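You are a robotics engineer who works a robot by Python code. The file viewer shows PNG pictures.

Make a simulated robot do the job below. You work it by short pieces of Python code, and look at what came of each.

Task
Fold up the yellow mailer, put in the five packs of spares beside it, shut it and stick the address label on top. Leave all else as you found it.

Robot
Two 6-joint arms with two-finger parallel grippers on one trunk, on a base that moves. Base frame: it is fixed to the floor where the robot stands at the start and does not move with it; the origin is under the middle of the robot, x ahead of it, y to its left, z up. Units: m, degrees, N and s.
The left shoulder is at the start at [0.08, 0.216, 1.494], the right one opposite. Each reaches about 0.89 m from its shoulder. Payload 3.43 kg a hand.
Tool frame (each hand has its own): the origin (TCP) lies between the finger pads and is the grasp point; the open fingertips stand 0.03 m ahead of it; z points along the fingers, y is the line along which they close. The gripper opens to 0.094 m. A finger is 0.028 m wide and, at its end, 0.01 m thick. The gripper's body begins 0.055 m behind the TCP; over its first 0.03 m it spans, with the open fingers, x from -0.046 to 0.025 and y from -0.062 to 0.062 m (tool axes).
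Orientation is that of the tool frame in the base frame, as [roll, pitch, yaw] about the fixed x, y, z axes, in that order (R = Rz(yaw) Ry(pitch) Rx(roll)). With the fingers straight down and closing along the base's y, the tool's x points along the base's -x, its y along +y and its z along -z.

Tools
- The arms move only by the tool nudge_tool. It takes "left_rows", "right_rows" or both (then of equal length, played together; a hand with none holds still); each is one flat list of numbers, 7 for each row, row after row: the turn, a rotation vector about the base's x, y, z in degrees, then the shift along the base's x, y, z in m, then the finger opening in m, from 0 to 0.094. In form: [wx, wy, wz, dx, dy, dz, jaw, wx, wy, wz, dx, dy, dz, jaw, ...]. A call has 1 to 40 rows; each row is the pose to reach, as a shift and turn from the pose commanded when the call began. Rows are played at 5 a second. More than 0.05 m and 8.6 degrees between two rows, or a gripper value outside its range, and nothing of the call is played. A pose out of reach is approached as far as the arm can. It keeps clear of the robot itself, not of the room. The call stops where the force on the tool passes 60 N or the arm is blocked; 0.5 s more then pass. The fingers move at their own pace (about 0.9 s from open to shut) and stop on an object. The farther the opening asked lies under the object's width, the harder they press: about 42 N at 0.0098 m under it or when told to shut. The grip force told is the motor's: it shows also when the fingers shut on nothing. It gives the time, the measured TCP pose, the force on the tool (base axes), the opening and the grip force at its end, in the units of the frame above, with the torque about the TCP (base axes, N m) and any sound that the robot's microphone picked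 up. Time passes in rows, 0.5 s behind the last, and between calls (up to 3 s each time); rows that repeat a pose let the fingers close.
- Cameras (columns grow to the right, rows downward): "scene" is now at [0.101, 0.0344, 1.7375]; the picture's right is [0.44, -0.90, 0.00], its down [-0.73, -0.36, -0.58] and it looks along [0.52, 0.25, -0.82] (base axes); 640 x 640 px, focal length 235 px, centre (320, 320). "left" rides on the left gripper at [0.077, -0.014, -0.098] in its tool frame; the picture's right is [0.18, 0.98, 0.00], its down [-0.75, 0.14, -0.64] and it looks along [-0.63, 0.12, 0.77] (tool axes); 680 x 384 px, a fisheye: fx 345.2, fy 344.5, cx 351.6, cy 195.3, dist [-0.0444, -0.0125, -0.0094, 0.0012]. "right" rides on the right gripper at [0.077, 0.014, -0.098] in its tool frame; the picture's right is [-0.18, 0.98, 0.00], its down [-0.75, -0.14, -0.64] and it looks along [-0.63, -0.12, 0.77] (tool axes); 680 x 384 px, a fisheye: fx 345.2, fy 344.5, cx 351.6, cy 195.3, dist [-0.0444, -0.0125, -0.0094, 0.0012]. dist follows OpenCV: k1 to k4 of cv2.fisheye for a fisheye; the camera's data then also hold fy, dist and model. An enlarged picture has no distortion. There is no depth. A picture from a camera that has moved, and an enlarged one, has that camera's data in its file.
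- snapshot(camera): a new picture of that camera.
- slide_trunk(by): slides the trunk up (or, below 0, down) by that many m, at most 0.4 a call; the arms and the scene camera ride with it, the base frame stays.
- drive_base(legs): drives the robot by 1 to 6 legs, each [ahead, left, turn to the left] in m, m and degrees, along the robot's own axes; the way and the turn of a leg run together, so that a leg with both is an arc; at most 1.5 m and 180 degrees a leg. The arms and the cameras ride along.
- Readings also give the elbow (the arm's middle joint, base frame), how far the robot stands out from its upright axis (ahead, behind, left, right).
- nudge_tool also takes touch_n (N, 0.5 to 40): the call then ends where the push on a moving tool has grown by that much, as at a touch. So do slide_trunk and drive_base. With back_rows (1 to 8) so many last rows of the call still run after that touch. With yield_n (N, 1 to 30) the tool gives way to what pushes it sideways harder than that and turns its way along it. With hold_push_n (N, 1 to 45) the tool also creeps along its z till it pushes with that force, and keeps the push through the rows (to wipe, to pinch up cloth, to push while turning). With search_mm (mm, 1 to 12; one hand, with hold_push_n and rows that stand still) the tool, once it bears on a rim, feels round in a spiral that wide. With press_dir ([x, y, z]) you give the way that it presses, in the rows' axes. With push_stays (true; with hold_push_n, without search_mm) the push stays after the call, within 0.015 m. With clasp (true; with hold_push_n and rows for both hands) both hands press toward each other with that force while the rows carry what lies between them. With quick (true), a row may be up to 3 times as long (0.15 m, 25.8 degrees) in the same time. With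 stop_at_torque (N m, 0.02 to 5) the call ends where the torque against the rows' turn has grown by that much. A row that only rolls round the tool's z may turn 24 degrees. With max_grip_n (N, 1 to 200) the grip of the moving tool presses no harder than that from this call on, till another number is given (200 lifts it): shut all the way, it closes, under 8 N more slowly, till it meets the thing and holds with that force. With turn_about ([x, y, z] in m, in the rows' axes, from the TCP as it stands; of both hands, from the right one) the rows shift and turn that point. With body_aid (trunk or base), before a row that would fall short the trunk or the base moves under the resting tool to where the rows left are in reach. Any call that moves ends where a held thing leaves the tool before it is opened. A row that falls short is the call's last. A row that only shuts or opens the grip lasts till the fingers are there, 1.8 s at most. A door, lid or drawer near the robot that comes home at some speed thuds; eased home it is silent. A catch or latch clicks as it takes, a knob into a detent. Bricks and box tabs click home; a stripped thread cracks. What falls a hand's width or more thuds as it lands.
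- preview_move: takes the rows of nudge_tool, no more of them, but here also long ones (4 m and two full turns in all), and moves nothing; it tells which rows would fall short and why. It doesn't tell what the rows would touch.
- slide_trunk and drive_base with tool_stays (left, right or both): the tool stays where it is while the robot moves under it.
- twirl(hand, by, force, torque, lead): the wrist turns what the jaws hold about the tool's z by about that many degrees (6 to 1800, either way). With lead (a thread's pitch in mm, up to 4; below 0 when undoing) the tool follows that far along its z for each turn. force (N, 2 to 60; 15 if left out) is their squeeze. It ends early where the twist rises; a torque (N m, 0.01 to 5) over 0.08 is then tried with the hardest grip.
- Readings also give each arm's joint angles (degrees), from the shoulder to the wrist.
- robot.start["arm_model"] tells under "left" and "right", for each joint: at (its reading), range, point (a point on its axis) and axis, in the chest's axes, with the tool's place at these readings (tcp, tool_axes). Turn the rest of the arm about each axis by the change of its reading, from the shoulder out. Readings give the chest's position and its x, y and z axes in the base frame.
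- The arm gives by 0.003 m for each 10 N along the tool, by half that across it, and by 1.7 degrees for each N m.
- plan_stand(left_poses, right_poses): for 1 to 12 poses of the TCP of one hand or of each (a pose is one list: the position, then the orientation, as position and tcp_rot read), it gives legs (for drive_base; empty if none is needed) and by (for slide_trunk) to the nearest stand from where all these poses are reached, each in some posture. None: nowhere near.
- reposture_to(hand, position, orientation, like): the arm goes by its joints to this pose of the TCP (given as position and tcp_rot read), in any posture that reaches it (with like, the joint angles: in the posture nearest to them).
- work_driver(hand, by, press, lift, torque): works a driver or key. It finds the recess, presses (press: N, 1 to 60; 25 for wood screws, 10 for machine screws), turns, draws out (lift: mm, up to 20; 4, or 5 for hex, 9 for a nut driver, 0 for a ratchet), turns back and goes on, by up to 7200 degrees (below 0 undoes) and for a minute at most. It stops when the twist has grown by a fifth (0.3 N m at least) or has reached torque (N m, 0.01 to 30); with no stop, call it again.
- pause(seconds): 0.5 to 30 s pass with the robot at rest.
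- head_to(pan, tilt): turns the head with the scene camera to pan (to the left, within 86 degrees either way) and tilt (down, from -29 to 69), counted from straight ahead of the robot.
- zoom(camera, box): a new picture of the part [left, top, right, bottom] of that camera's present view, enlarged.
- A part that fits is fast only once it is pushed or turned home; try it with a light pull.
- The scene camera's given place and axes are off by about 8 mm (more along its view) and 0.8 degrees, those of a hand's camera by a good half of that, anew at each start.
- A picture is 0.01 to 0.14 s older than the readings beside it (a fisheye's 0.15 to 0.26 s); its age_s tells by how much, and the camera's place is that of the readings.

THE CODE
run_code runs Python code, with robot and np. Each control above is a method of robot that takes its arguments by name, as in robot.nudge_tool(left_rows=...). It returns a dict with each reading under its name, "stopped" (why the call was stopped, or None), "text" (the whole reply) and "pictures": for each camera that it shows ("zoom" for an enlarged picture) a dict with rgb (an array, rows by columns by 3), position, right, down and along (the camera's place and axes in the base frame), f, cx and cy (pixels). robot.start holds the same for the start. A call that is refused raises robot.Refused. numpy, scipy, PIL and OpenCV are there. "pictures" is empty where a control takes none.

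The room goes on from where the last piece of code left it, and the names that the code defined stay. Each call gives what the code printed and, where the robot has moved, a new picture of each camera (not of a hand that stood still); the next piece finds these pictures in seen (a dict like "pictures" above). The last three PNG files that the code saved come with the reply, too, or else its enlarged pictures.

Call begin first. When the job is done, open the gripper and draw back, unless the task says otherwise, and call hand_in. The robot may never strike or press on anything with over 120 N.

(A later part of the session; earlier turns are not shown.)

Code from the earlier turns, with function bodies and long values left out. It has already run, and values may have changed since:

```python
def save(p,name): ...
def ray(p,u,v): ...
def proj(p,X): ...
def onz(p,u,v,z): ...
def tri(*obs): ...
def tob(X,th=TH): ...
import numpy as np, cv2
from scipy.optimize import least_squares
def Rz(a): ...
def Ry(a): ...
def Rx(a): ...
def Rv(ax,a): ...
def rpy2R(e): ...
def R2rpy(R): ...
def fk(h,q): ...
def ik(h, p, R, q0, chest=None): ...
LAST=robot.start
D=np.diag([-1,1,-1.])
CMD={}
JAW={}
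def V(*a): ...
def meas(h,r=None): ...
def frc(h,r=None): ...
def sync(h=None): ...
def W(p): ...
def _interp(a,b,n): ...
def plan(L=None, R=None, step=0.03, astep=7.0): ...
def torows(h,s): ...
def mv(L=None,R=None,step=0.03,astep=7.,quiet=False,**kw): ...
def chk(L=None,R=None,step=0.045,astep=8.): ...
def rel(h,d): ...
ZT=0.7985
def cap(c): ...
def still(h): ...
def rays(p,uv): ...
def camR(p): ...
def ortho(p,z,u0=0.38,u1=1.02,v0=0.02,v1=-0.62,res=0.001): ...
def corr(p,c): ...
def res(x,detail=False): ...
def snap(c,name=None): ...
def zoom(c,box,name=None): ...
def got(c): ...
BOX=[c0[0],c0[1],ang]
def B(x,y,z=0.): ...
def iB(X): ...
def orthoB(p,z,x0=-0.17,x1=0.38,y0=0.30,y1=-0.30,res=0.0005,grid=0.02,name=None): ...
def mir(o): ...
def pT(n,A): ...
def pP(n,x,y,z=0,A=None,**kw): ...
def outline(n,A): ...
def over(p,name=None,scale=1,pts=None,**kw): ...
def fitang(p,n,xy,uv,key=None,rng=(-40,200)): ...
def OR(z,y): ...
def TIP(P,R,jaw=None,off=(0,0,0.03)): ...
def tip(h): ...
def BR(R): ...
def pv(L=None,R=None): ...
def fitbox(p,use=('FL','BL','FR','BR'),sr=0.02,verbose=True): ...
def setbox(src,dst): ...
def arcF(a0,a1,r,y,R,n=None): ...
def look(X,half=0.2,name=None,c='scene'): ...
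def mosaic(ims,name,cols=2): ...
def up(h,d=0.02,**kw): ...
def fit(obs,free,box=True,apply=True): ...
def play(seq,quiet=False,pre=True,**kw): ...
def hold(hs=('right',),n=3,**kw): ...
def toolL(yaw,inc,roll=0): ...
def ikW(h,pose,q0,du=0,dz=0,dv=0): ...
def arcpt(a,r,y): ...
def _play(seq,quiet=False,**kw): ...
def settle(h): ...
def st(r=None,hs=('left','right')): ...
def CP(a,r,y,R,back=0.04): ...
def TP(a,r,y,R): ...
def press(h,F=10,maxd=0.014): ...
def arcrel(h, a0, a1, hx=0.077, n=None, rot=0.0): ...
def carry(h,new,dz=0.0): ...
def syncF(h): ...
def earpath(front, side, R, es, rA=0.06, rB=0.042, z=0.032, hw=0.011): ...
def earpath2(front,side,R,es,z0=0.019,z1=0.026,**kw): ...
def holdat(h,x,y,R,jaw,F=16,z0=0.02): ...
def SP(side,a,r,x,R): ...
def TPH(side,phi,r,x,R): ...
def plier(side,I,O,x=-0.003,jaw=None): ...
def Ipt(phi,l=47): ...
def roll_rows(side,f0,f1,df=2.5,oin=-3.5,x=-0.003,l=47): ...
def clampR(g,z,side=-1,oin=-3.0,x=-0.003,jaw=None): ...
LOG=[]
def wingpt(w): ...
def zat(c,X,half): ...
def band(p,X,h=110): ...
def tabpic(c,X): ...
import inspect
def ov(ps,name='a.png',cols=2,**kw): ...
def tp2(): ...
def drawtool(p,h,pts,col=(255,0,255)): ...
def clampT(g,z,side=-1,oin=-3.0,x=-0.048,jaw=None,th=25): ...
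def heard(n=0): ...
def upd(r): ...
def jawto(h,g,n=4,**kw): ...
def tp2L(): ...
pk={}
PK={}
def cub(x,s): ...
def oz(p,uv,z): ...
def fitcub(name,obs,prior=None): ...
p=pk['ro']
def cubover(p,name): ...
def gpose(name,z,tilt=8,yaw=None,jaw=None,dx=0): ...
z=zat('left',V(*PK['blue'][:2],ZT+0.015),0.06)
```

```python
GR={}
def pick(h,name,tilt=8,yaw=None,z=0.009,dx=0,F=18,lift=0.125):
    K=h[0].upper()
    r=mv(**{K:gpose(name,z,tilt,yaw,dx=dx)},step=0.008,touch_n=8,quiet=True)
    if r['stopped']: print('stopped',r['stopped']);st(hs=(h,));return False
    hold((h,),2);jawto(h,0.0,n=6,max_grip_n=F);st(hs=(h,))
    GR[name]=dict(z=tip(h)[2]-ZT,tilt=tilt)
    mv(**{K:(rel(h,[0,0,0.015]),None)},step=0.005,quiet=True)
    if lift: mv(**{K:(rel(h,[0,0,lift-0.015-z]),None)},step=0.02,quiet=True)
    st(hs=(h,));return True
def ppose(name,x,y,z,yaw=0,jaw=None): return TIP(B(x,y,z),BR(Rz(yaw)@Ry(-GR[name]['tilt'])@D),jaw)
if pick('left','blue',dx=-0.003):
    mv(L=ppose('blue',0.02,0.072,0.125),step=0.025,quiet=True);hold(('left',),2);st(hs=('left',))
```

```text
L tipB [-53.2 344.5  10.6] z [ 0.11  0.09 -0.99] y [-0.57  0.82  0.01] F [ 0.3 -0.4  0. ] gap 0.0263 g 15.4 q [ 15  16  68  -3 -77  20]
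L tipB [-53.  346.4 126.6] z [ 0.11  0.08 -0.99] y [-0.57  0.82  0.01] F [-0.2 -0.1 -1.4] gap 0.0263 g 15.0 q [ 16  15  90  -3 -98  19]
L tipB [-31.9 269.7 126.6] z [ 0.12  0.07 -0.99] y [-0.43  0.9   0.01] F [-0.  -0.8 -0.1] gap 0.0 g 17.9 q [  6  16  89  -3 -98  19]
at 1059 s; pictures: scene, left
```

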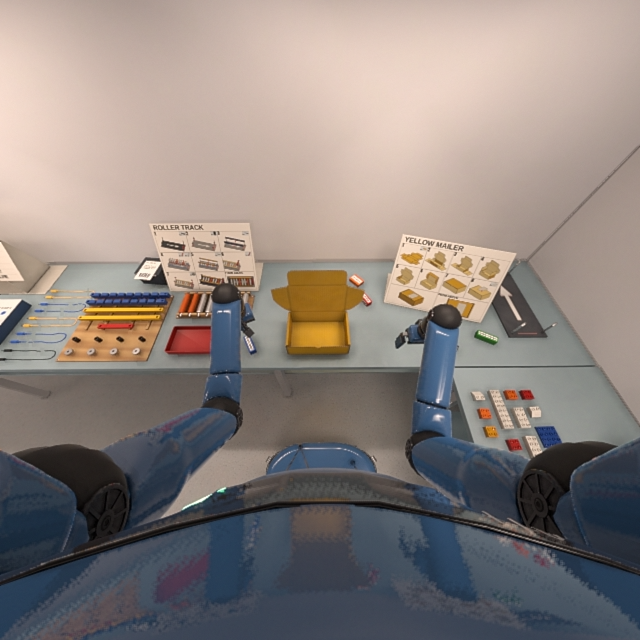

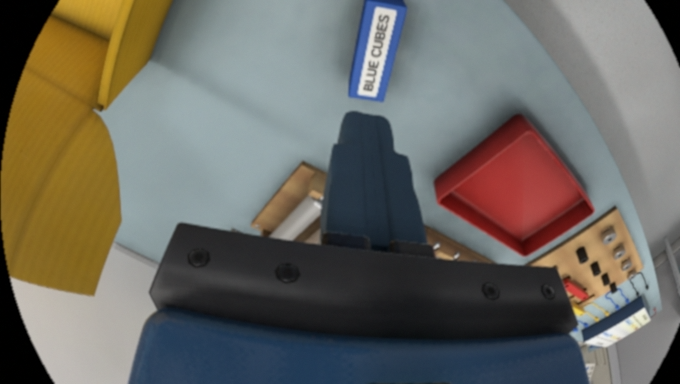

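```python
for t in LOG[-5:]:
    print([l for l in t.split('\n') if not l.startswith(('right','trunk','robot x','stands','chest','head','left_elbow','left joints','left_tcp','left_joint'))]);print()
print(JAW)
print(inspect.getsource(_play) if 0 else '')
import dis
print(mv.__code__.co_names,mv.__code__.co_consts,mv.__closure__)
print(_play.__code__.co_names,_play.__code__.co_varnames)
```

```text
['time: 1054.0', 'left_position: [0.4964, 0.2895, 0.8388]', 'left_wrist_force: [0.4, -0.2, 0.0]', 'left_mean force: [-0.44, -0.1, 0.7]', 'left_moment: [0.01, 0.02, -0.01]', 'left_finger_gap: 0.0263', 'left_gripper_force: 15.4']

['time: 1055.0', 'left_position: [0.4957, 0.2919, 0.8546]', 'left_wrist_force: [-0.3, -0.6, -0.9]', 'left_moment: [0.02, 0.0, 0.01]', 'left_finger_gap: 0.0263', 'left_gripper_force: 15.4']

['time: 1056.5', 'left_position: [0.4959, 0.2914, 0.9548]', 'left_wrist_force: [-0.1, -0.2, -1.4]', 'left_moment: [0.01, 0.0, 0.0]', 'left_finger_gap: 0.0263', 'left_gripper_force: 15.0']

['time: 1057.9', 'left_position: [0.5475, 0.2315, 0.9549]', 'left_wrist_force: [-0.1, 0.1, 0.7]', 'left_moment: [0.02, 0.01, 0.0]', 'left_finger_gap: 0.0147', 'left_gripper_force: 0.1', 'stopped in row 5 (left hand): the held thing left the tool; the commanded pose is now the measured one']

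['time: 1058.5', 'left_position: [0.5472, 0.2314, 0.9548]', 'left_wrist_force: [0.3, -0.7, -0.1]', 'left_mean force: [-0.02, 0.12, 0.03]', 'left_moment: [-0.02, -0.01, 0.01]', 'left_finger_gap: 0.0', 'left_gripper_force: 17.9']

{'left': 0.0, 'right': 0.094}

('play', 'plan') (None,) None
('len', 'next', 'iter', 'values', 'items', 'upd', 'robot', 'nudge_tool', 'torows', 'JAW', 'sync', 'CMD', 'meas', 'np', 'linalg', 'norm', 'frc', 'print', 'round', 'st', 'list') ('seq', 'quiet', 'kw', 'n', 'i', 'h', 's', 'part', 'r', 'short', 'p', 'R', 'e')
at 1059 s; pictures: none, as the robot has not moved
```

```python
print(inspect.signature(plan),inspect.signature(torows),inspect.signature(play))
dis.dis(plan)
dis.dis(TIP)
```

```text
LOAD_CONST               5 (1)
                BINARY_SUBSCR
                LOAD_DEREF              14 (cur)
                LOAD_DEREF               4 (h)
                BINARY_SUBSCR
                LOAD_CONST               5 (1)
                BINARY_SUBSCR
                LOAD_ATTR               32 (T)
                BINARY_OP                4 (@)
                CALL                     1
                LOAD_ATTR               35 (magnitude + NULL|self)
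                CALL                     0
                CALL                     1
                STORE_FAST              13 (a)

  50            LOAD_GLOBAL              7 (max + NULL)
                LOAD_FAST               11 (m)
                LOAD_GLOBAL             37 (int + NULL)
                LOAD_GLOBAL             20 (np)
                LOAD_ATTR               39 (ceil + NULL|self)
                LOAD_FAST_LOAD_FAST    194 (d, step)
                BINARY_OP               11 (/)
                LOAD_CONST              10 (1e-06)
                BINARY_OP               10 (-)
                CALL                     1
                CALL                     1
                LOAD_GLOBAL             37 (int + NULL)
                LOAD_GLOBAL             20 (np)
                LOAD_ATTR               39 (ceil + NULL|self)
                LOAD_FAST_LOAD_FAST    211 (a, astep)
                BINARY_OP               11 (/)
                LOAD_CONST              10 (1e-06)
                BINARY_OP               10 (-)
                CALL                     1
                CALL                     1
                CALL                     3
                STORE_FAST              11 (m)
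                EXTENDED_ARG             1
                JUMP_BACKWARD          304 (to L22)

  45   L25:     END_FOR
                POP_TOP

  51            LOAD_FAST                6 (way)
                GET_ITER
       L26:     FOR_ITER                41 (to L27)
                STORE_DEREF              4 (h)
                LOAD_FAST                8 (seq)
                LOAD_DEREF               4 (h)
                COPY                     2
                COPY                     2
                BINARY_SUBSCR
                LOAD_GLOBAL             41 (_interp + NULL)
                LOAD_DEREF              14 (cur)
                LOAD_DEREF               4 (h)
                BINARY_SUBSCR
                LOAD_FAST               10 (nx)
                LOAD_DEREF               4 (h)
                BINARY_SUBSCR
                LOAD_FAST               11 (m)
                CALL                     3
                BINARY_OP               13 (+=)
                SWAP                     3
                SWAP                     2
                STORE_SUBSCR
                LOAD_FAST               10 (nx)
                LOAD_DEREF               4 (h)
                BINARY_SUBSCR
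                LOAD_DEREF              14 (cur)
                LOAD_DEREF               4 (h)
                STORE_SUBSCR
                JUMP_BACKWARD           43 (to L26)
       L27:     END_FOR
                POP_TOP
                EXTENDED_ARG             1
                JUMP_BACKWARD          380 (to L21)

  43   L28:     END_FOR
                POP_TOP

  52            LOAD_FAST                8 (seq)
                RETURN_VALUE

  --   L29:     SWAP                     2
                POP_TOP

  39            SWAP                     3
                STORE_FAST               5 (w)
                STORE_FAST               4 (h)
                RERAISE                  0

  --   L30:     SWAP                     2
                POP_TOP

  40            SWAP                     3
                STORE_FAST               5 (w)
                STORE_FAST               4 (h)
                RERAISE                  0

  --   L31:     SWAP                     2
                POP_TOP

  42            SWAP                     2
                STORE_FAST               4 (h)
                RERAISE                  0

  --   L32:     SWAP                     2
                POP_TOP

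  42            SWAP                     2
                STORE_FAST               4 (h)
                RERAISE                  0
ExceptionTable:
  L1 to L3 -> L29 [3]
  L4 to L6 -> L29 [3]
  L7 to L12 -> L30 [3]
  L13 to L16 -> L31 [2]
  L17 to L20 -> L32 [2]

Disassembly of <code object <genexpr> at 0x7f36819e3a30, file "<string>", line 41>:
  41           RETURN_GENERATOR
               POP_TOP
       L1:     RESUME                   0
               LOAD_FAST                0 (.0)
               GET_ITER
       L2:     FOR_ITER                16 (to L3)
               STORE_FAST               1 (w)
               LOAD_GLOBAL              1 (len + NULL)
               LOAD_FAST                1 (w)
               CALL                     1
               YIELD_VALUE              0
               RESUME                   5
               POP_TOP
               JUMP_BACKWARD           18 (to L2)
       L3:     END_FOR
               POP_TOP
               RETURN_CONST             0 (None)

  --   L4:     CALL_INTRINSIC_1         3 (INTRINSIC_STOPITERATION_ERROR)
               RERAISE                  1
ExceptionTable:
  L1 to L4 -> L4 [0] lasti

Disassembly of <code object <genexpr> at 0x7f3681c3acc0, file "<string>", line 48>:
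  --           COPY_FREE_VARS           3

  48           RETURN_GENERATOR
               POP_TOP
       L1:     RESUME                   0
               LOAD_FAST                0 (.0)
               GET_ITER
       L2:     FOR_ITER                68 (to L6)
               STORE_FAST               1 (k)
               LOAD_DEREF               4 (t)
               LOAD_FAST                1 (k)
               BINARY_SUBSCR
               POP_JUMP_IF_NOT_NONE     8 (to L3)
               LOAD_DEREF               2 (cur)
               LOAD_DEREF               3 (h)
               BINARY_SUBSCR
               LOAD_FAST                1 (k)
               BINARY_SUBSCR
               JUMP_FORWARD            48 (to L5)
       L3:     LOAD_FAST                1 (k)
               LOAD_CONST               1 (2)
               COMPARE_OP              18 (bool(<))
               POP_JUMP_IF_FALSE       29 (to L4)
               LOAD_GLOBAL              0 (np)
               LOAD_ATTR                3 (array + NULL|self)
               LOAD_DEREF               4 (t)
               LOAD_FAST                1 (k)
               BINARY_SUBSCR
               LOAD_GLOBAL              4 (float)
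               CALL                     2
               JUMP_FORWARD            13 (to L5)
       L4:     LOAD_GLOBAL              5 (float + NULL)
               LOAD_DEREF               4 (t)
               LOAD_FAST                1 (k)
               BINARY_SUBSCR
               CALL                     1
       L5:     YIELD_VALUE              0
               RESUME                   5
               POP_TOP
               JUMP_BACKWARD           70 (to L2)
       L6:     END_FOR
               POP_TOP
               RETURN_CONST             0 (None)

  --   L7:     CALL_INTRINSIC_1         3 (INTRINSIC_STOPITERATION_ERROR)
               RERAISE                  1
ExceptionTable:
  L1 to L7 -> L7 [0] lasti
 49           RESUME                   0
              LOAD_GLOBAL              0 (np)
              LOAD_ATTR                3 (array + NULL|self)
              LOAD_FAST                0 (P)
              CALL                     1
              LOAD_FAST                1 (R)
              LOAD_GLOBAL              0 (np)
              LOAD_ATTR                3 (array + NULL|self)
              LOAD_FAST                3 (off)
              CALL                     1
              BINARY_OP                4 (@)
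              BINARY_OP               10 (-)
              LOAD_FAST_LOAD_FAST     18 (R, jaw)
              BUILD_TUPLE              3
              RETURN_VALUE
at 1059 s; pictures: none, as the robot has not moved
```

```python
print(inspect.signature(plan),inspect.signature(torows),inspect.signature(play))
try:
    seq=plan(L=ppose('blue',0.02,0.072,0.125),step=0.025)
    rows=np.array(torows('left',seq['left'])).reshape(-1,7);print(rows.round(4))
except Exception as e: print(repr(e))
z=zat('left',V(0.59,-0.02,ZT+0.015),0.08);save(z,'a.png')
```

```text
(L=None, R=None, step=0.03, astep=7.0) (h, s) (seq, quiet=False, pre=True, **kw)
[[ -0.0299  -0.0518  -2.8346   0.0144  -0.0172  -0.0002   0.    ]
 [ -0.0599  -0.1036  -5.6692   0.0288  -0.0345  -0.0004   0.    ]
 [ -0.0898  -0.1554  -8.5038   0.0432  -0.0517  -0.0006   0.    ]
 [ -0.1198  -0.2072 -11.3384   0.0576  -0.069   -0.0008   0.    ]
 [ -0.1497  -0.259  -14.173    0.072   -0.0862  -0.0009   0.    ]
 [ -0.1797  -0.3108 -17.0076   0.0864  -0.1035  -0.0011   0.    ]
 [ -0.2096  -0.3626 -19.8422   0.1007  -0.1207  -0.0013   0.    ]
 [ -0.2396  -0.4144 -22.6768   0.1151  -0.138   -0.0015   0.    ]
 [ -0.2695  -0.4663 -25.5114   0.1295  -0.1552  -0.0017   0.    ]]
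at 1059 s; pictures: a.png
```

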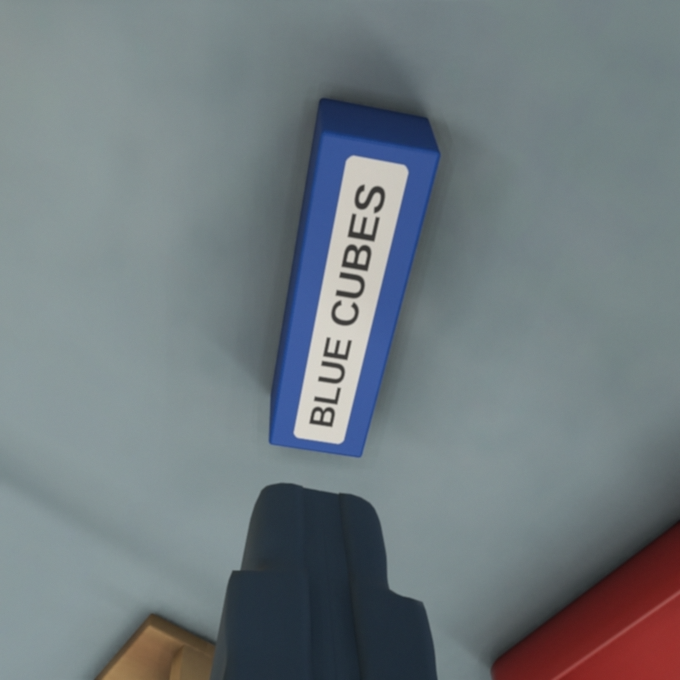

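```python
p=z;fitcub('blue',[(p,(323,133),1),(p,(440,153),1),(p,(361,457),1),(p,(269,443),1),(p,(320,99),0),(p,(428,118),0)])
mv(L=(CMD['left'][0],CMD['left'][1],0.055),quiet=True);hold(('left',),4)
mv(L=gpose('blue',0.05),quiet=True);hold(('left',),2)
ok=pick('left','blue',z=0.0045,dx=-0.002,F=30,lift=0)
ims=[]
for i in range(4):
    ims.append(zoom('left',[270,20,470,220])['rgb']);upd(robot.pause(seconds=1.5));print(LAST['left_mean force'],LAST['left_finger_gap'],LAST['left_gripper_force'])
mosaic(ims,'a.png',2)
```

```text
blue [ 0.5917 -0.0142 27.0281  0.0773  0.0264  0.0263] res 1.0
L tipB [-39.1 278.8   4.7] z [ 0.12  0.06 -0.99] y [-0.45  0.89 -0.  ] F [-0.6 -0.3  0.9] gap 0.0261 g 26.2 q [  8  16  68  -3 -76  20]
L tipB [-40.  279.5  18.9] z [ 0.12  0.06 -0.99] y [-0.45  0.89 -0.  ] F [ 0.   0.  -0.9] gap 0.0261 g 26.3 q [  8  15  71  -3 -79  20]
[-0.11, -0.08, -0.49] 0.0261 25.4
[0.09, -0.02, -0.39] 0.0261 25.9
[-0.27, 0.12, -0.43] 0.0261 26.0
[0.06, 0.08, -0.41] 0.0261 26.3
at 1076 s; pictures: scene, left, a.png
```

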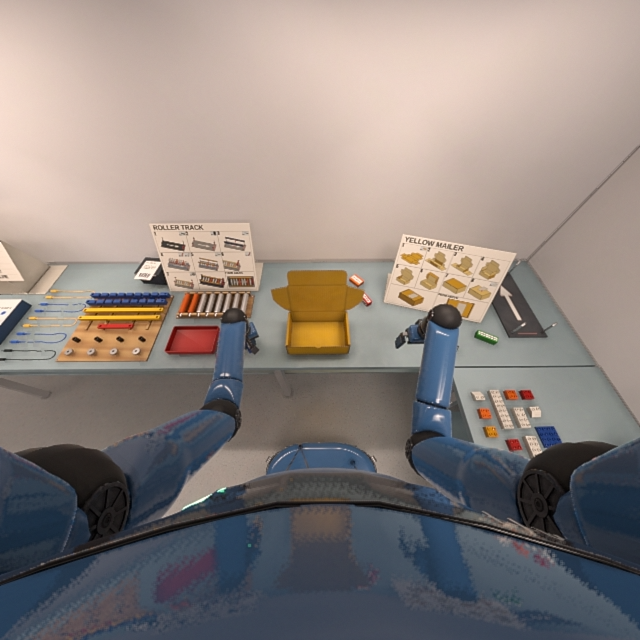

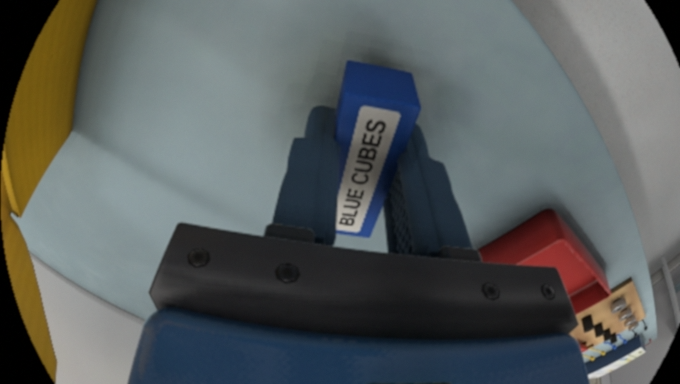

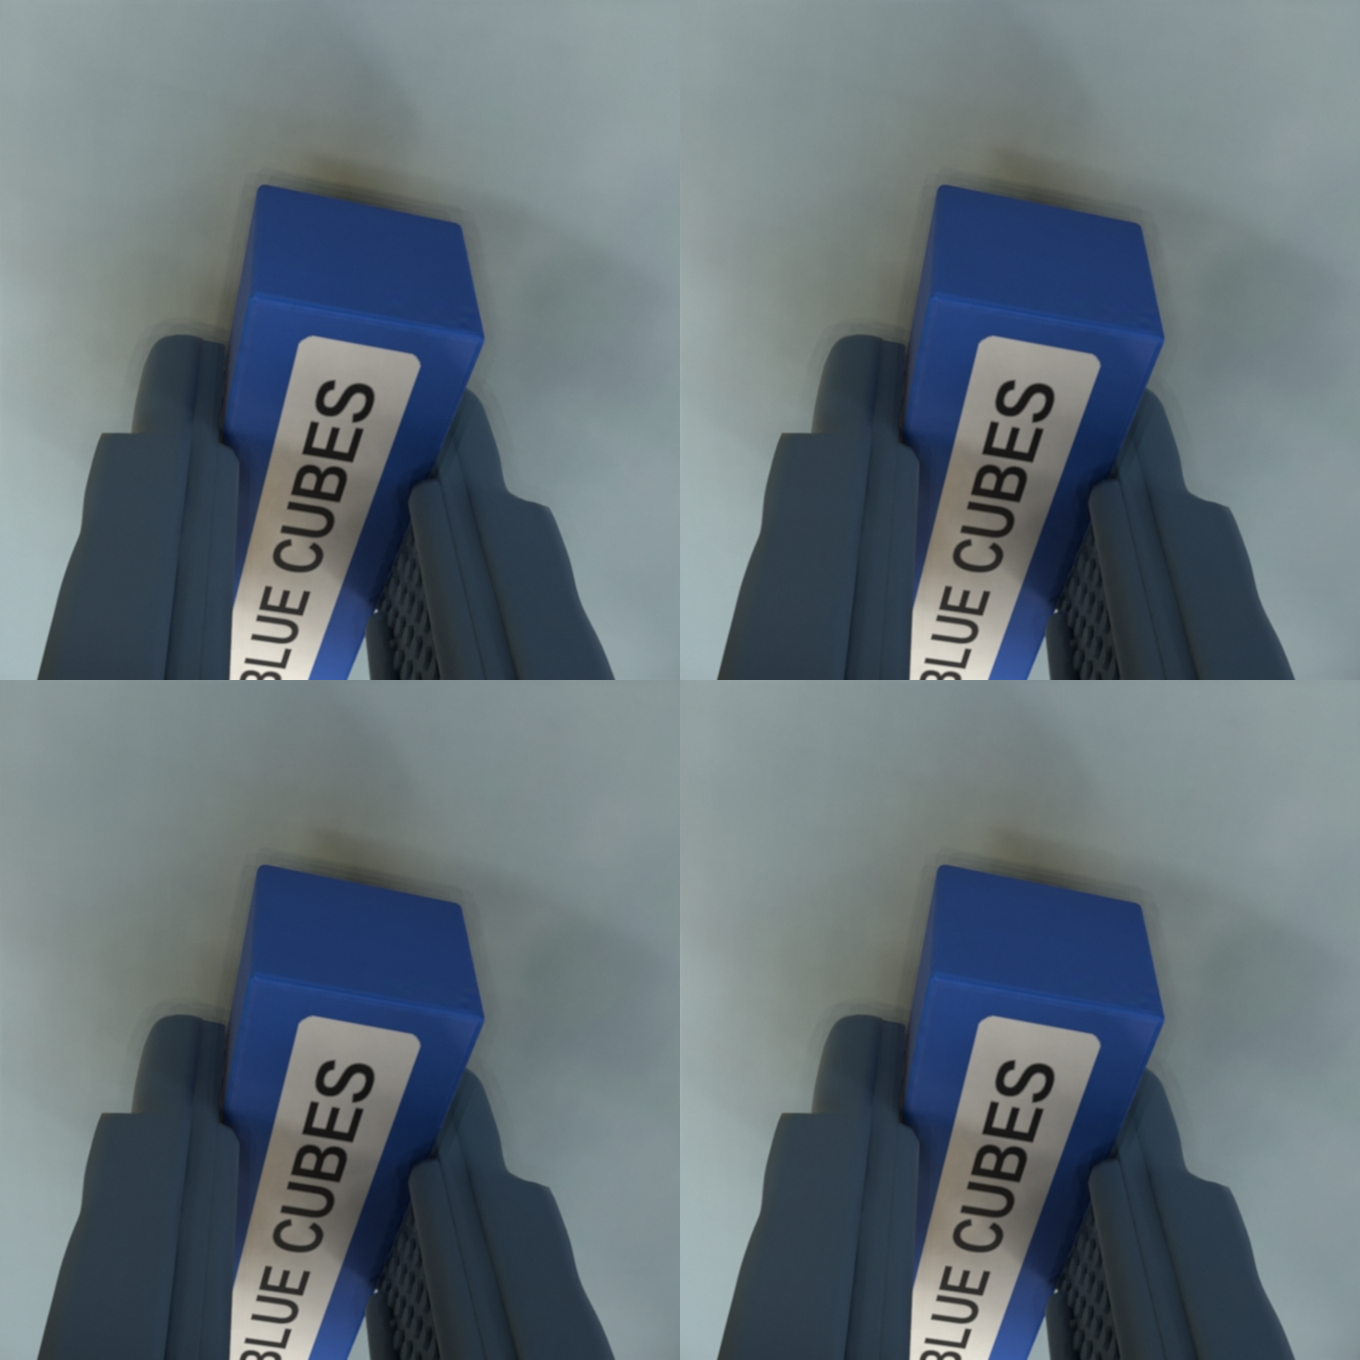

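```python
def inhand(h): return zoom(h,[270,20,470,220] if h=='left' else [230,20,430,220])['rgb']
jawto('left',0.0,n=3,max_grip_n=200);st(hs=('left',))
ims=[inhand('left')]
r=mv(L=ppose('blue',-0.02,0.20,0.019),step=0.012,astep=4,quiet=True);hold(('left',),2);st(hs=('left',));ims.append(inhand('left'))
mosaic(ims,'a.png',2)
```

```text
L tipB [-38.5 278.9  18.4] z [ 0.12  0.06 -0.99] y [-0.45  0.89 -0.  ] F [-0.4  0.2 -0.4] gap 0.0259 g 41.2 q [  8  15  71  -3 -79  20]
L tipB [-20.7 199.9  18.8] z [ 0.14 -0.   -0.99] y [ 0.  1. -0.] F [-0.2 -0.7  0.2] gap 0.0259 g 41.3 q [ -1  17  68   0 -77   1]
at 1079 s; pictures: scene, left, a.png
```

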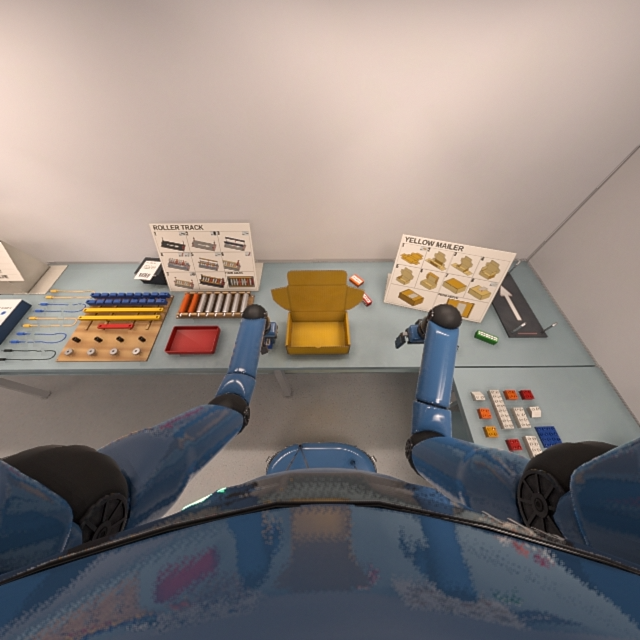

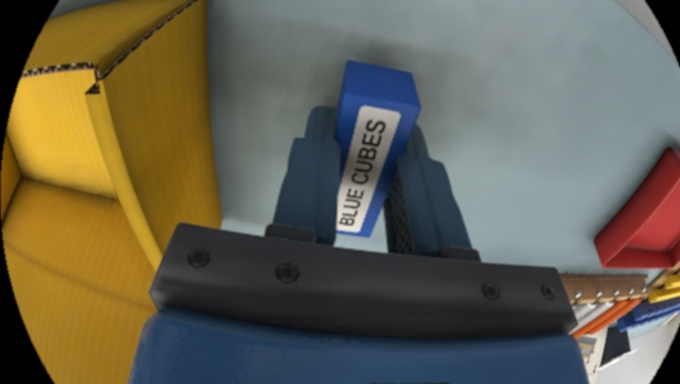

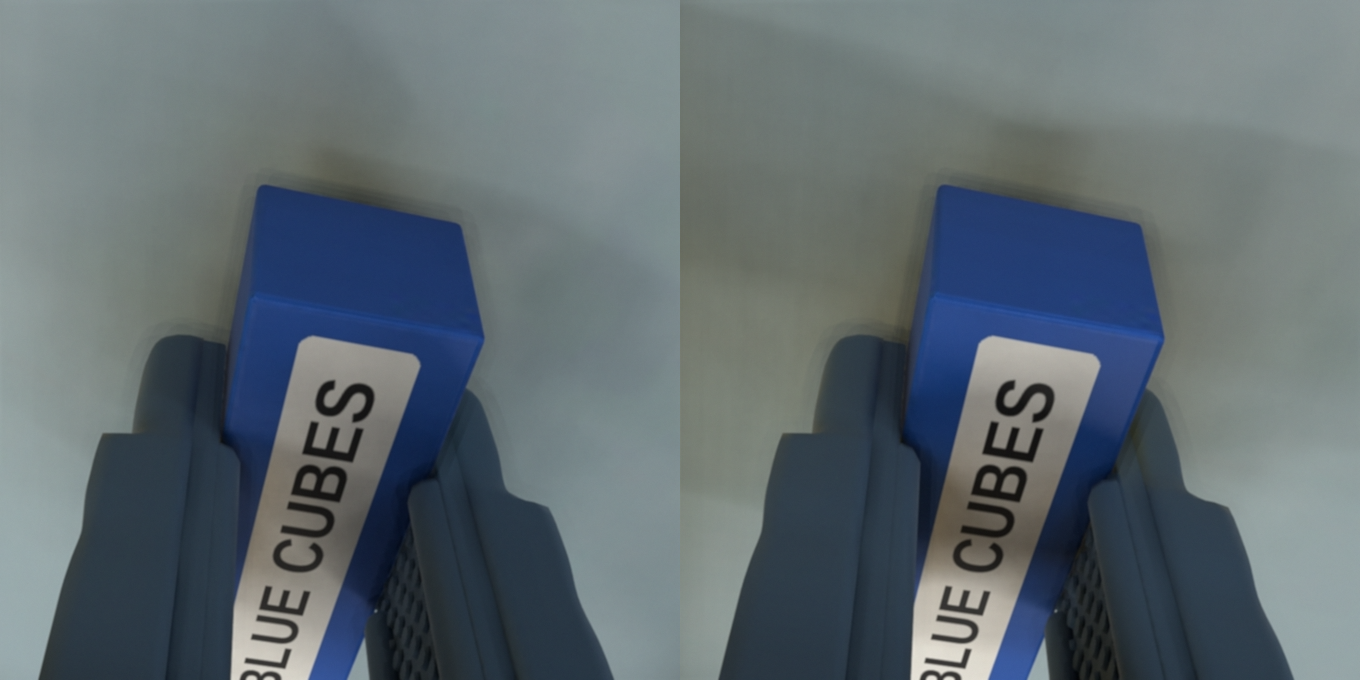

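```python
def place(h,name,x,y,yaw=0,zc=0.10,open_by=0.008):
    K=h[0].upper()
    r=mv(**{K:ppose(name,x,y,zc,yaw)},step=0.014,astep=4,quiet=True)
    if r['stopped']: print(r['stopped']);return False
    hold((h,),2)
    r=mv(**{K:ppose(name,x,y,0.022,yaw)},step=0.005,touch_n=5,quiet=True)
    if r['stopped']: print(r['stopped']);st(hs=(h,));return False
    r=mv(**{K:ppose(name,x,y,GR[name]['z']+0.003-0.004,yaw)},step=0.002,touch_n=3,quiet=True);st(hs=(h,))
    g=LAST[h+'_finger_gap'];jawto(h,g+open_by,n=5);st(hs=(h,))
    mv(**{K:(rel(h,[0,0,0.035]),None)},step=0.008,quiet=True)
    mv(**{K:(rel(h,[-0.01,0,0.07]),None)},step=0.02,quiet=True)
    return True
mv(L=ppose('blue',-0.02,0.20,0.10),step=0.014,quiet=True)
place('left','blue',0.02,0.069)
```

```text
L tipB [20.2 68.9  9.9] z [ 0.14 -0.   -0.99] y [ 0.  1. -0.] F [-0.3  0.7 -0.7] gap 0.0257 g 39.9 q [-16  31  45  -2 -68  16]
  > stopped in row 9 (left hand): the force on the tool changed by as much as was asked; the commanded pose now lies on the row's line, as far along as the tool got
L tipB [20.5 68.9  9.5] z [ 0.14 -0.   -0.99] y [ 0.  1. -0.] F [ 0.1 -0.5  0.1] gap 0.0335 g 0.1 q [-16  31  45  -2 -68  16]
at 1095 s; pictures: scene, left
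```

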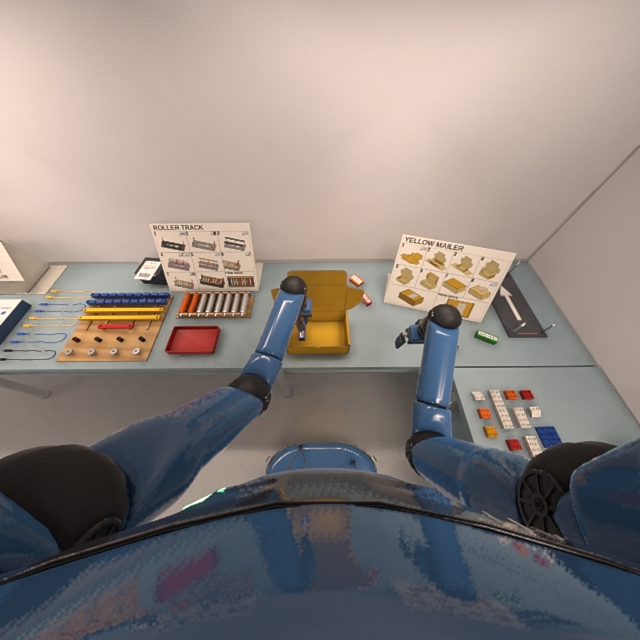

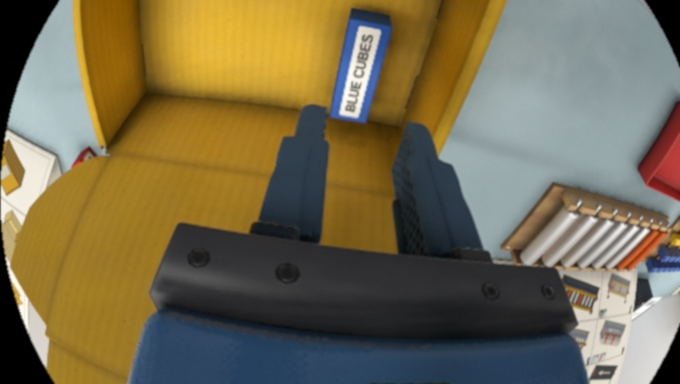

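```python
mv(L=[TIP(V(0.56,-0.12,ZT+0.17),Ry(-15)@D,0.05),TIP(V(0.50,0.04,ZT+0.28),Ry(-35)@D,0.05)],R=[TIP(V(0.50,-0.62,ZT+0.16),Ry(-10)@D),TIP(V(0.46,-0.60,ZT+0.16),Ry(-10)@D,0.07)],quiet=True)
def basepos():
    x,y,h=LAST['robot x, y, heading'];p=Rz(-25.5)@V(x,y,0);return np.round([p[0],p[1],h-25.5],3)
def drive(legs,**kw):
    r=upd(robot.drive_base(legs=legs,**kw));print(r['stopped']);sync();hold(('left','right'),2);sync();print('base',basepos(),LAST['chest position']);return r
def trunk(by,**kw):
    r=upd(robot.slide_trunk(by=by,**kw));print(r['stopped']);sync();hold(('left','right'),2);sync();print('chest',LAST['chest position']);return r
print(basepos())
drive([[0.10,-0.10,0]]);st()
z4=look(B(0,0,0.08),0.24);ov([z4],'a.png',1)
```

```text
[ 0.041 -0.3   -0.4  ]
None
base [ 0.132 -0.401 -0.3  ] [0.2912, -0.3017, 1.4499]
L tipB [-36.4 234.7 277.9] z [ 0.57 -0.   -0.82] y [0. 1. 0.] F [-1.1  0.3  1. ] gap 0.0499 g 0.0 q [  27   -4  136   15 -100  -20]
R tipB [ -70.7 -403.2  159.5] z [ 0.18 -0.   -0.98] y [-0.    1.   -0.01] F [ 0.   0.3 -0.9] gap 0.0697 g 0.1 q [  15   -4  120    2 -106  -14]
at 1100 s; pictures: scene, right, left, a.png
```

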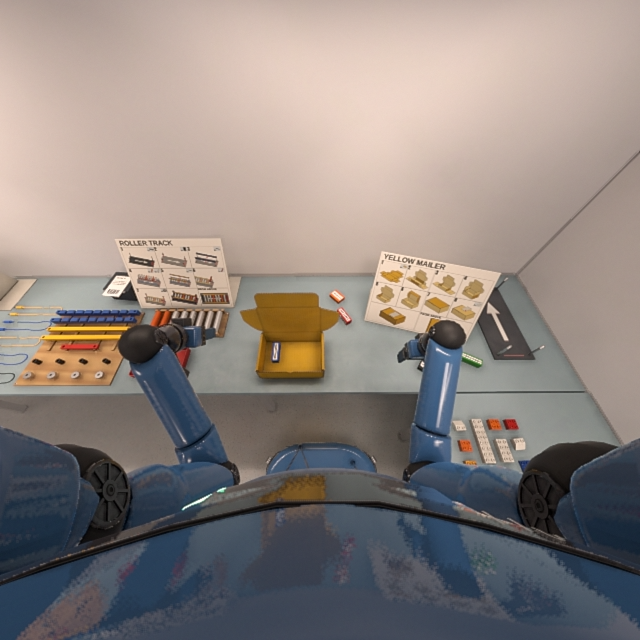

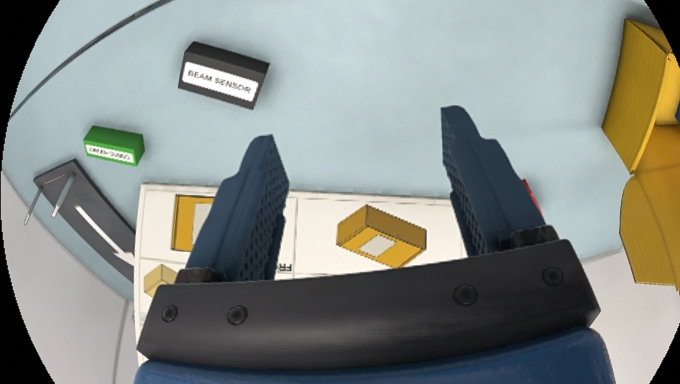

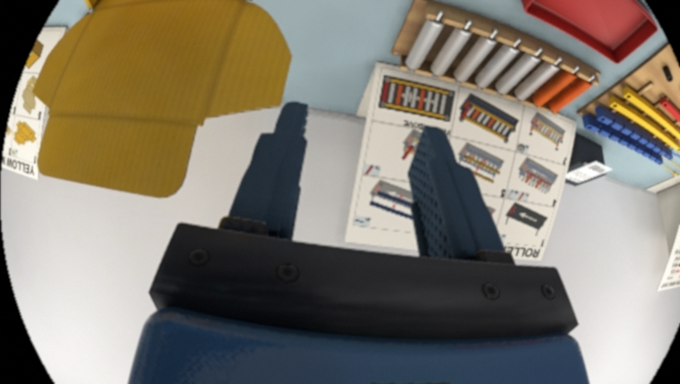

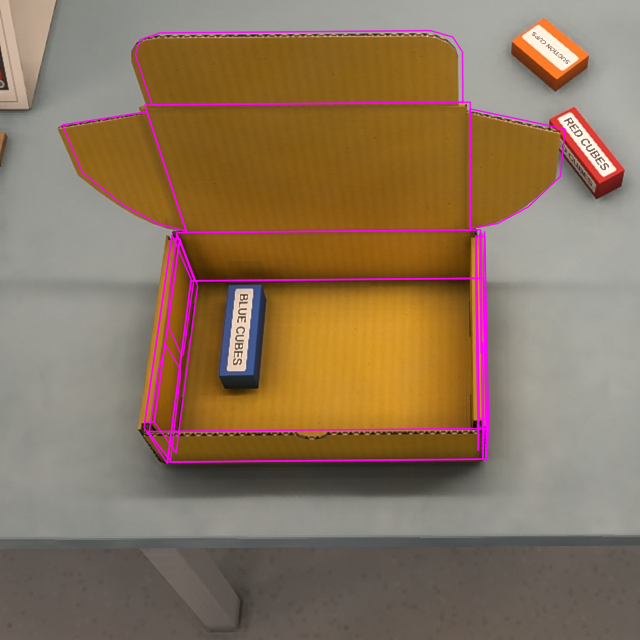

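```python
BOX[0]-=0.001;BOX[1]+=0.0025
yb=PK['black'][2]-90
mv(R=[TIP(V(0.555,-0.78,ZT+0.12),Rz(-20)@Ry(-5)@D,0.094),gpose('black',0.06,tilt=5,yaw=yb,jaw=0.094)],quiet=True);hold(('right',),3);st(hs=('right',))
z=zat('right',V(*PK['black'][:2],ZT+0.015),0.06);zg=zat('right',V(0.61,-0.995,ZT+0.015),0.07)
mosaic([cubover(z,'black'),zg['rgb']],'a.png',2)
```

```text
R tipB [ -50.3 -528.2   59.2] z [ 0.07 -0.05 -1.  ] y [0.59 0.8  0.  ] F [-0.5 -0.6  0.9] gap 0.0937 g 0.0 q [ 29   6  90  -1 -91   7]
at 1103 s; pictures: scene, right, a.png
```

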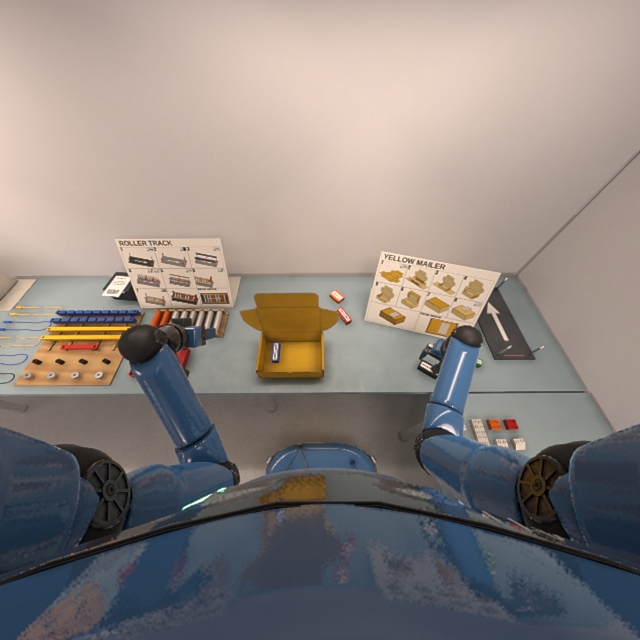

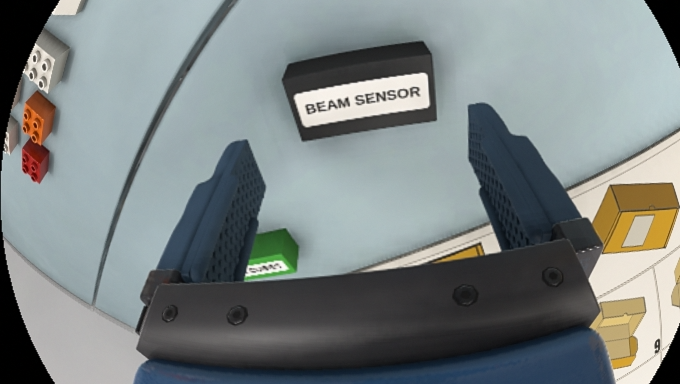

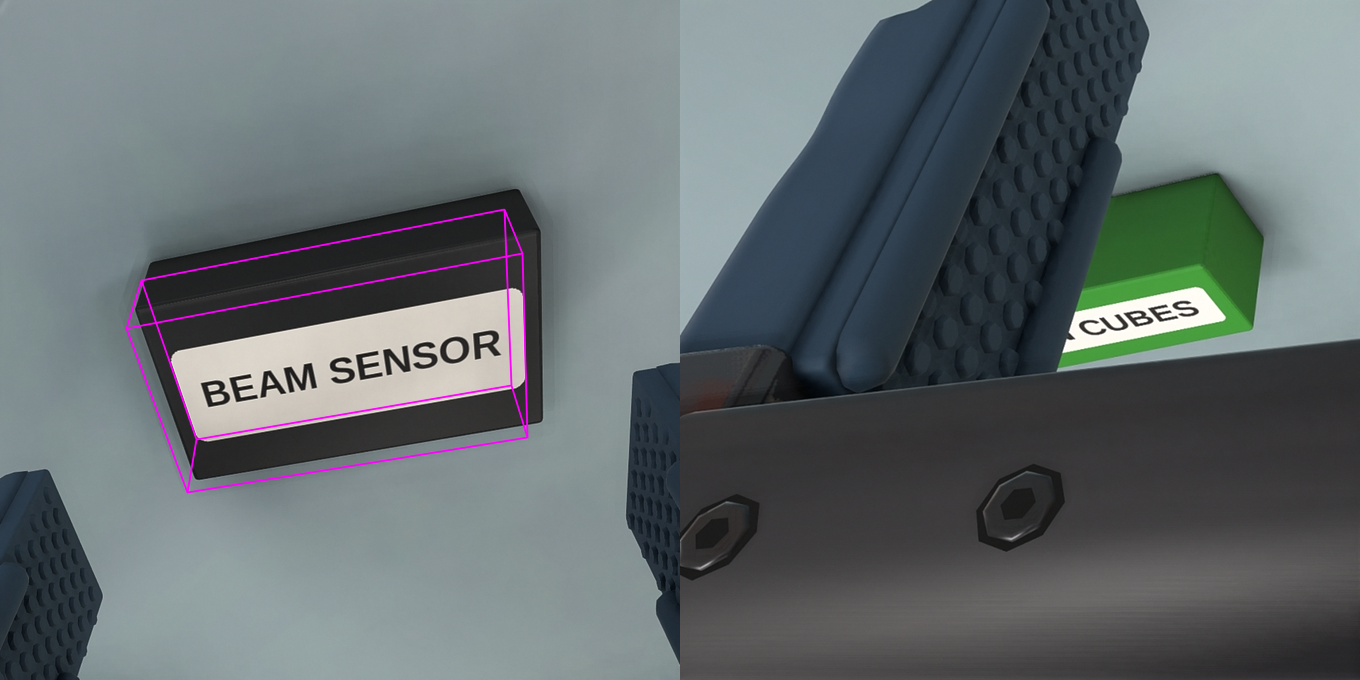

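```python
p=z;fitcub('black',[(p,(135,310),1),(p,(540,231),1),(p,(542,422),1),(p,(195,480),1),(p,(151,263),0),(p,(518,189),0)])
def pick(h,name,tilt=8,yaw=None,z=0.004,dx=0,jaw=None):
    K=h[0].upper()
    mv(**{K:gpose(name,0.04,tilt,yaw,jaw,dx=dx)},quiet=True);hold((h,),2)
    r=mv(**{K:gpose(name,0.010,tilt,yaw,jaw,dx=dx)},step=0.005,touch_n=6,quiet=True)
    if r['stopped']: print('stopped',r['stopped']);st(hs=(h,));return False
    r=mv(**{K:gpose(name,z-0.001,tilt,yaw,jaw,dx=dx)},step=0.0015,touch_n=4,quiet=True)
    if r['stopped']: up(h,0.001)
    hold((h,),2);jawto(h,0.0,n=7,max_grip_n=200);st(hs=(h,))
    GR[name]=dict(z=tip(h)[2]-ZT,tilt=tilt)
    mv(**{K:(rel(h,[0,0,0.015]),None)},step=0.004,quiet=True);hold((h,),2)
    st(hs=(h,));return True
yb=PK['black'][2]-90
if pick('right','black',tilt=5,yaw=yb,jaw=0.094):
    ims=[inhand('right')]
    r=mv(R=ppose('black',-0.042,-0.24,0.02),step=0.012,astep=4,quiet=True);hold(('right',),2);st(hs=('right',));ims.append(inhand('right'))
    mosaic(ims,'a.png',2)
```

```text
black [ 0.5739 -0.8146 53.7282  0.0747  0.0394  0.0215] res 0.9
R tipB [ -50.5 -521.8    2.1] z [ 0.07 -0.05 -1.  ] y [0.59 0.8  0.  ] F [-0.3  0.4  1. ] gap 0.0741 g 41.7 q [ 28   7  80  -1 -81   8]
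R tipB [ -50.5 -522.1   17.2] z [ 0.07 -0.05 -1.  ] y [0.59 0.8  0.  ] F [-0.3  0.4 -0.2] gap 0.0741 g 42.2 q [ 28   6  82  -1 -84   8]
R tipB [ -41.4 -238.2   20.1] z [ 0.08  0.   -1.  ] y [0. 1. 0.] F [-0.3 -0.7 -0.2] gap 0.0741 g 42.2 q [-14   1  89  -1 -85  14]
at 1117 s; pictures: scene, right, a.png
```

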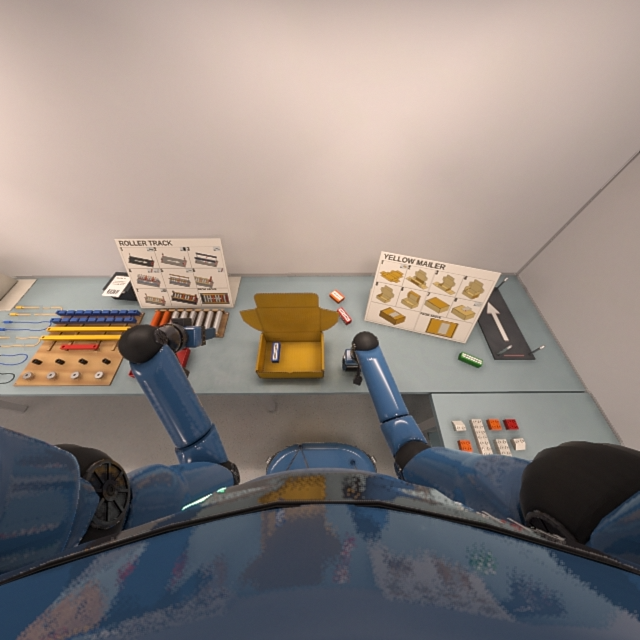

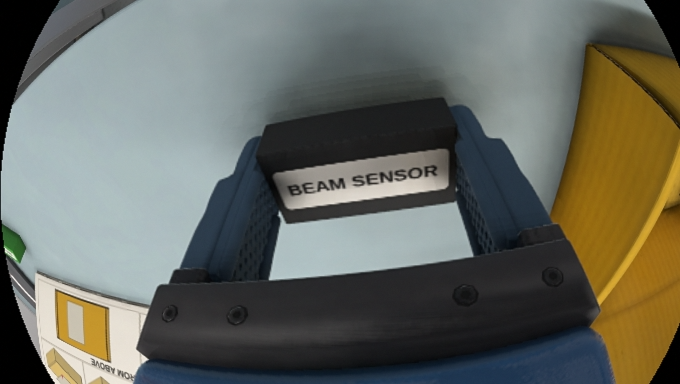

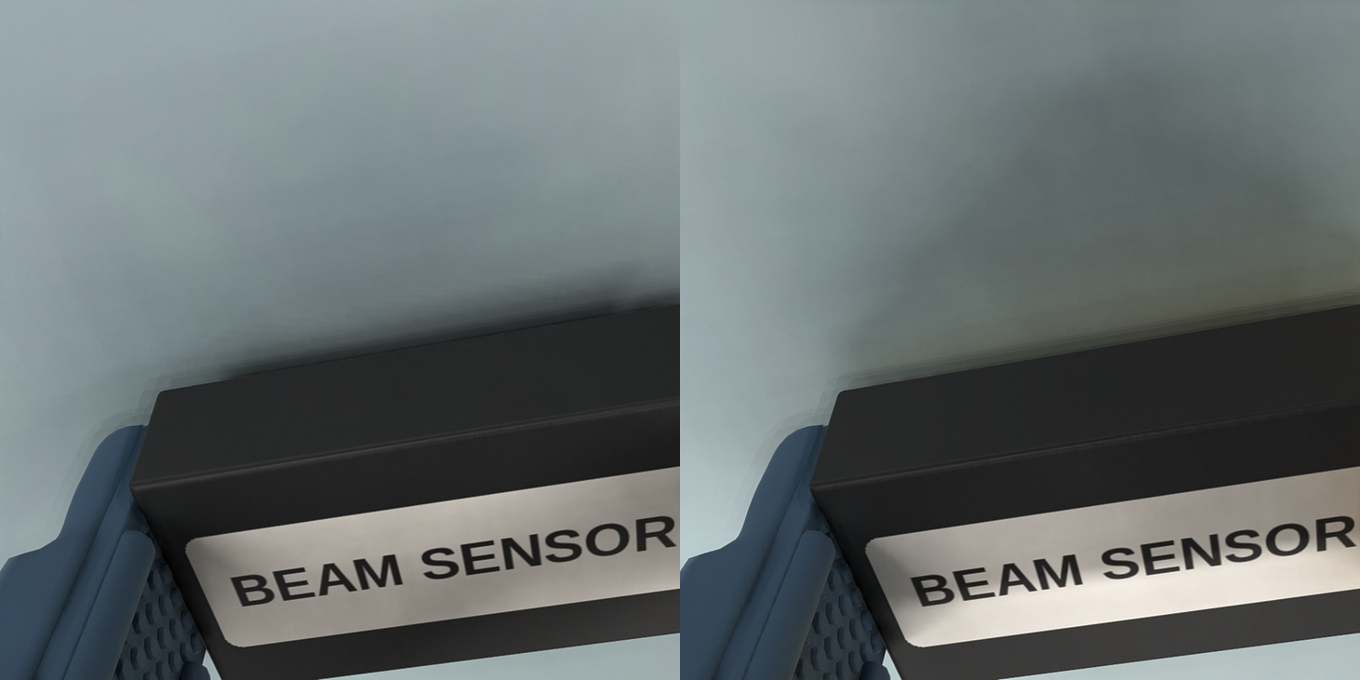

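```python
mv(R=ppose('black',-0.040,-0.24,0.10),step=0.014,quiet=True)
if place('right','black',-0.039,-0.015):
    zb=snap('right')
    mv(R=[TIP(V(0.57,-0.55,ZT+0.13),Ry(-8)@D,0.06),TIP(V(0.55,-0.82,ZT+0.11),Rz(-15)@Ry(-8)@D)],quiet=True);hold(('right',),2)
    zg=zat('right',V(0.61,-0.99,ZT+0.015),0.08)
    mosaic([zb['rgb'],zg['rgb']],'a.png',2)
```

```text
R tipB [-38.6 -14.9   5.1] z [ 0.08 -0.   -1.  ] y [ 0.01  1.   -0.  ] F [-1.  -0.1  1.2] gap 0.0741 g 41.6 q [-41  21  60  -3 -77  42]
  > stopped in row 10 (right hand): the force on the tool changed by as much as was asked; the commanded pose now lies on the row's line, as far along as the tool got
R tipB [-39.1 -13.9   5.5] z [ 0.08  0.   -1.  ] y [0. 1. 0.] F [ 0.1 -1.3  0.6] gap 0.0814 g 0.3 q [-41  21  60  -3 -77  42]
at 1138 s; pictures: scene, right, a.png
```

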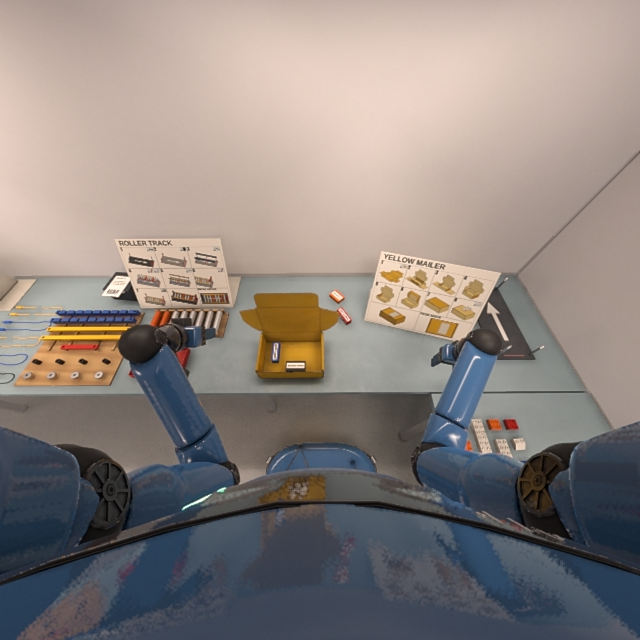

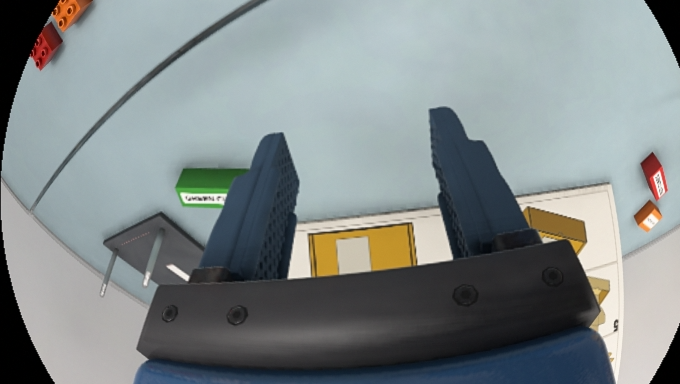

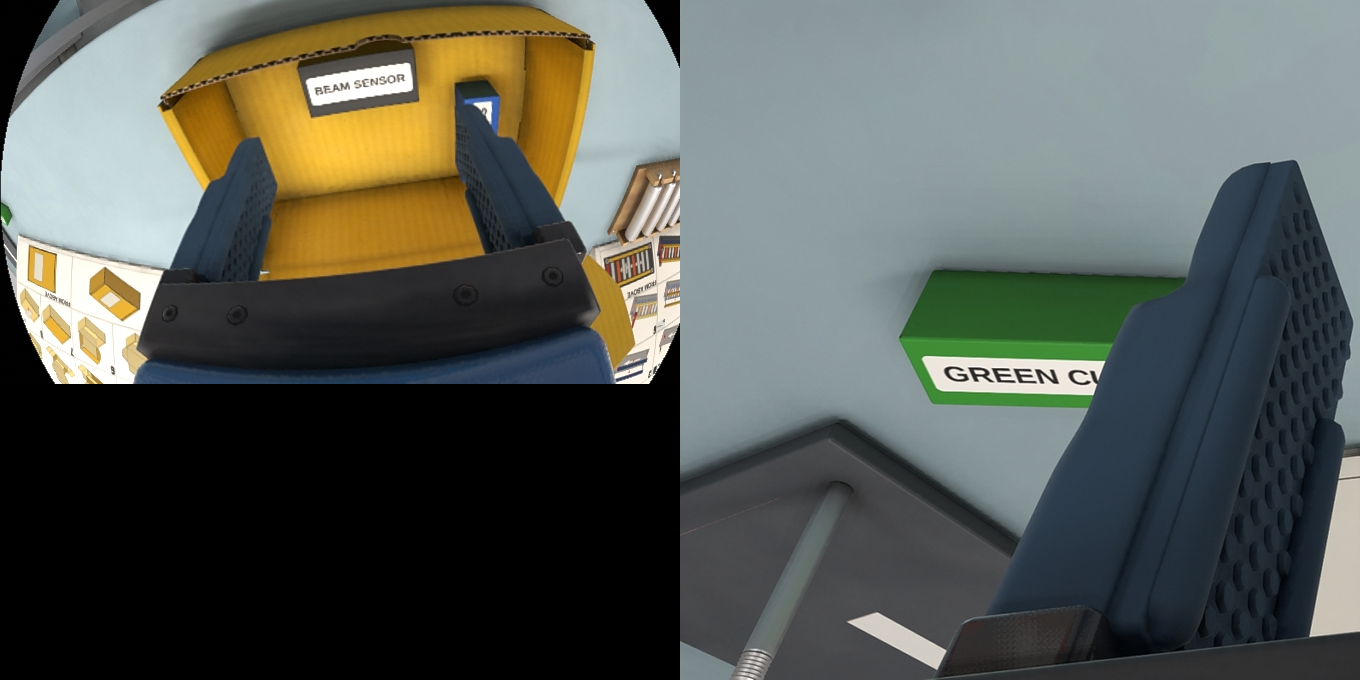

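```python
print('green end',oz(zg,(221,338),ZT+0.026),oz(zg,(253,404),ZT+0.026),'pin base',oz(zg,(163,483),ZT+0.006))
mv(R=TIP(V(0.52,-0.72,ZT+0.13),Rz(-15)@Ry(-8)@D),quiet=True);hold(('right',),2)
zs=look(V(0.70,-0.92,ZT+0.08),0.33);zr=zat('right',V(0.63,-1.05,ZT+0.04),0.16)
mosaic([zs['rgb'],zr['rgb']],'a.png',2)
```

```text
green end [ 0.5787 -1.0181  0.8245] [ 0.6022 -1.0321  0.8245] pin base [ 0.6329 -1.1169  0.8045]
at 1140 s; pictures: scene, right, a.png
```

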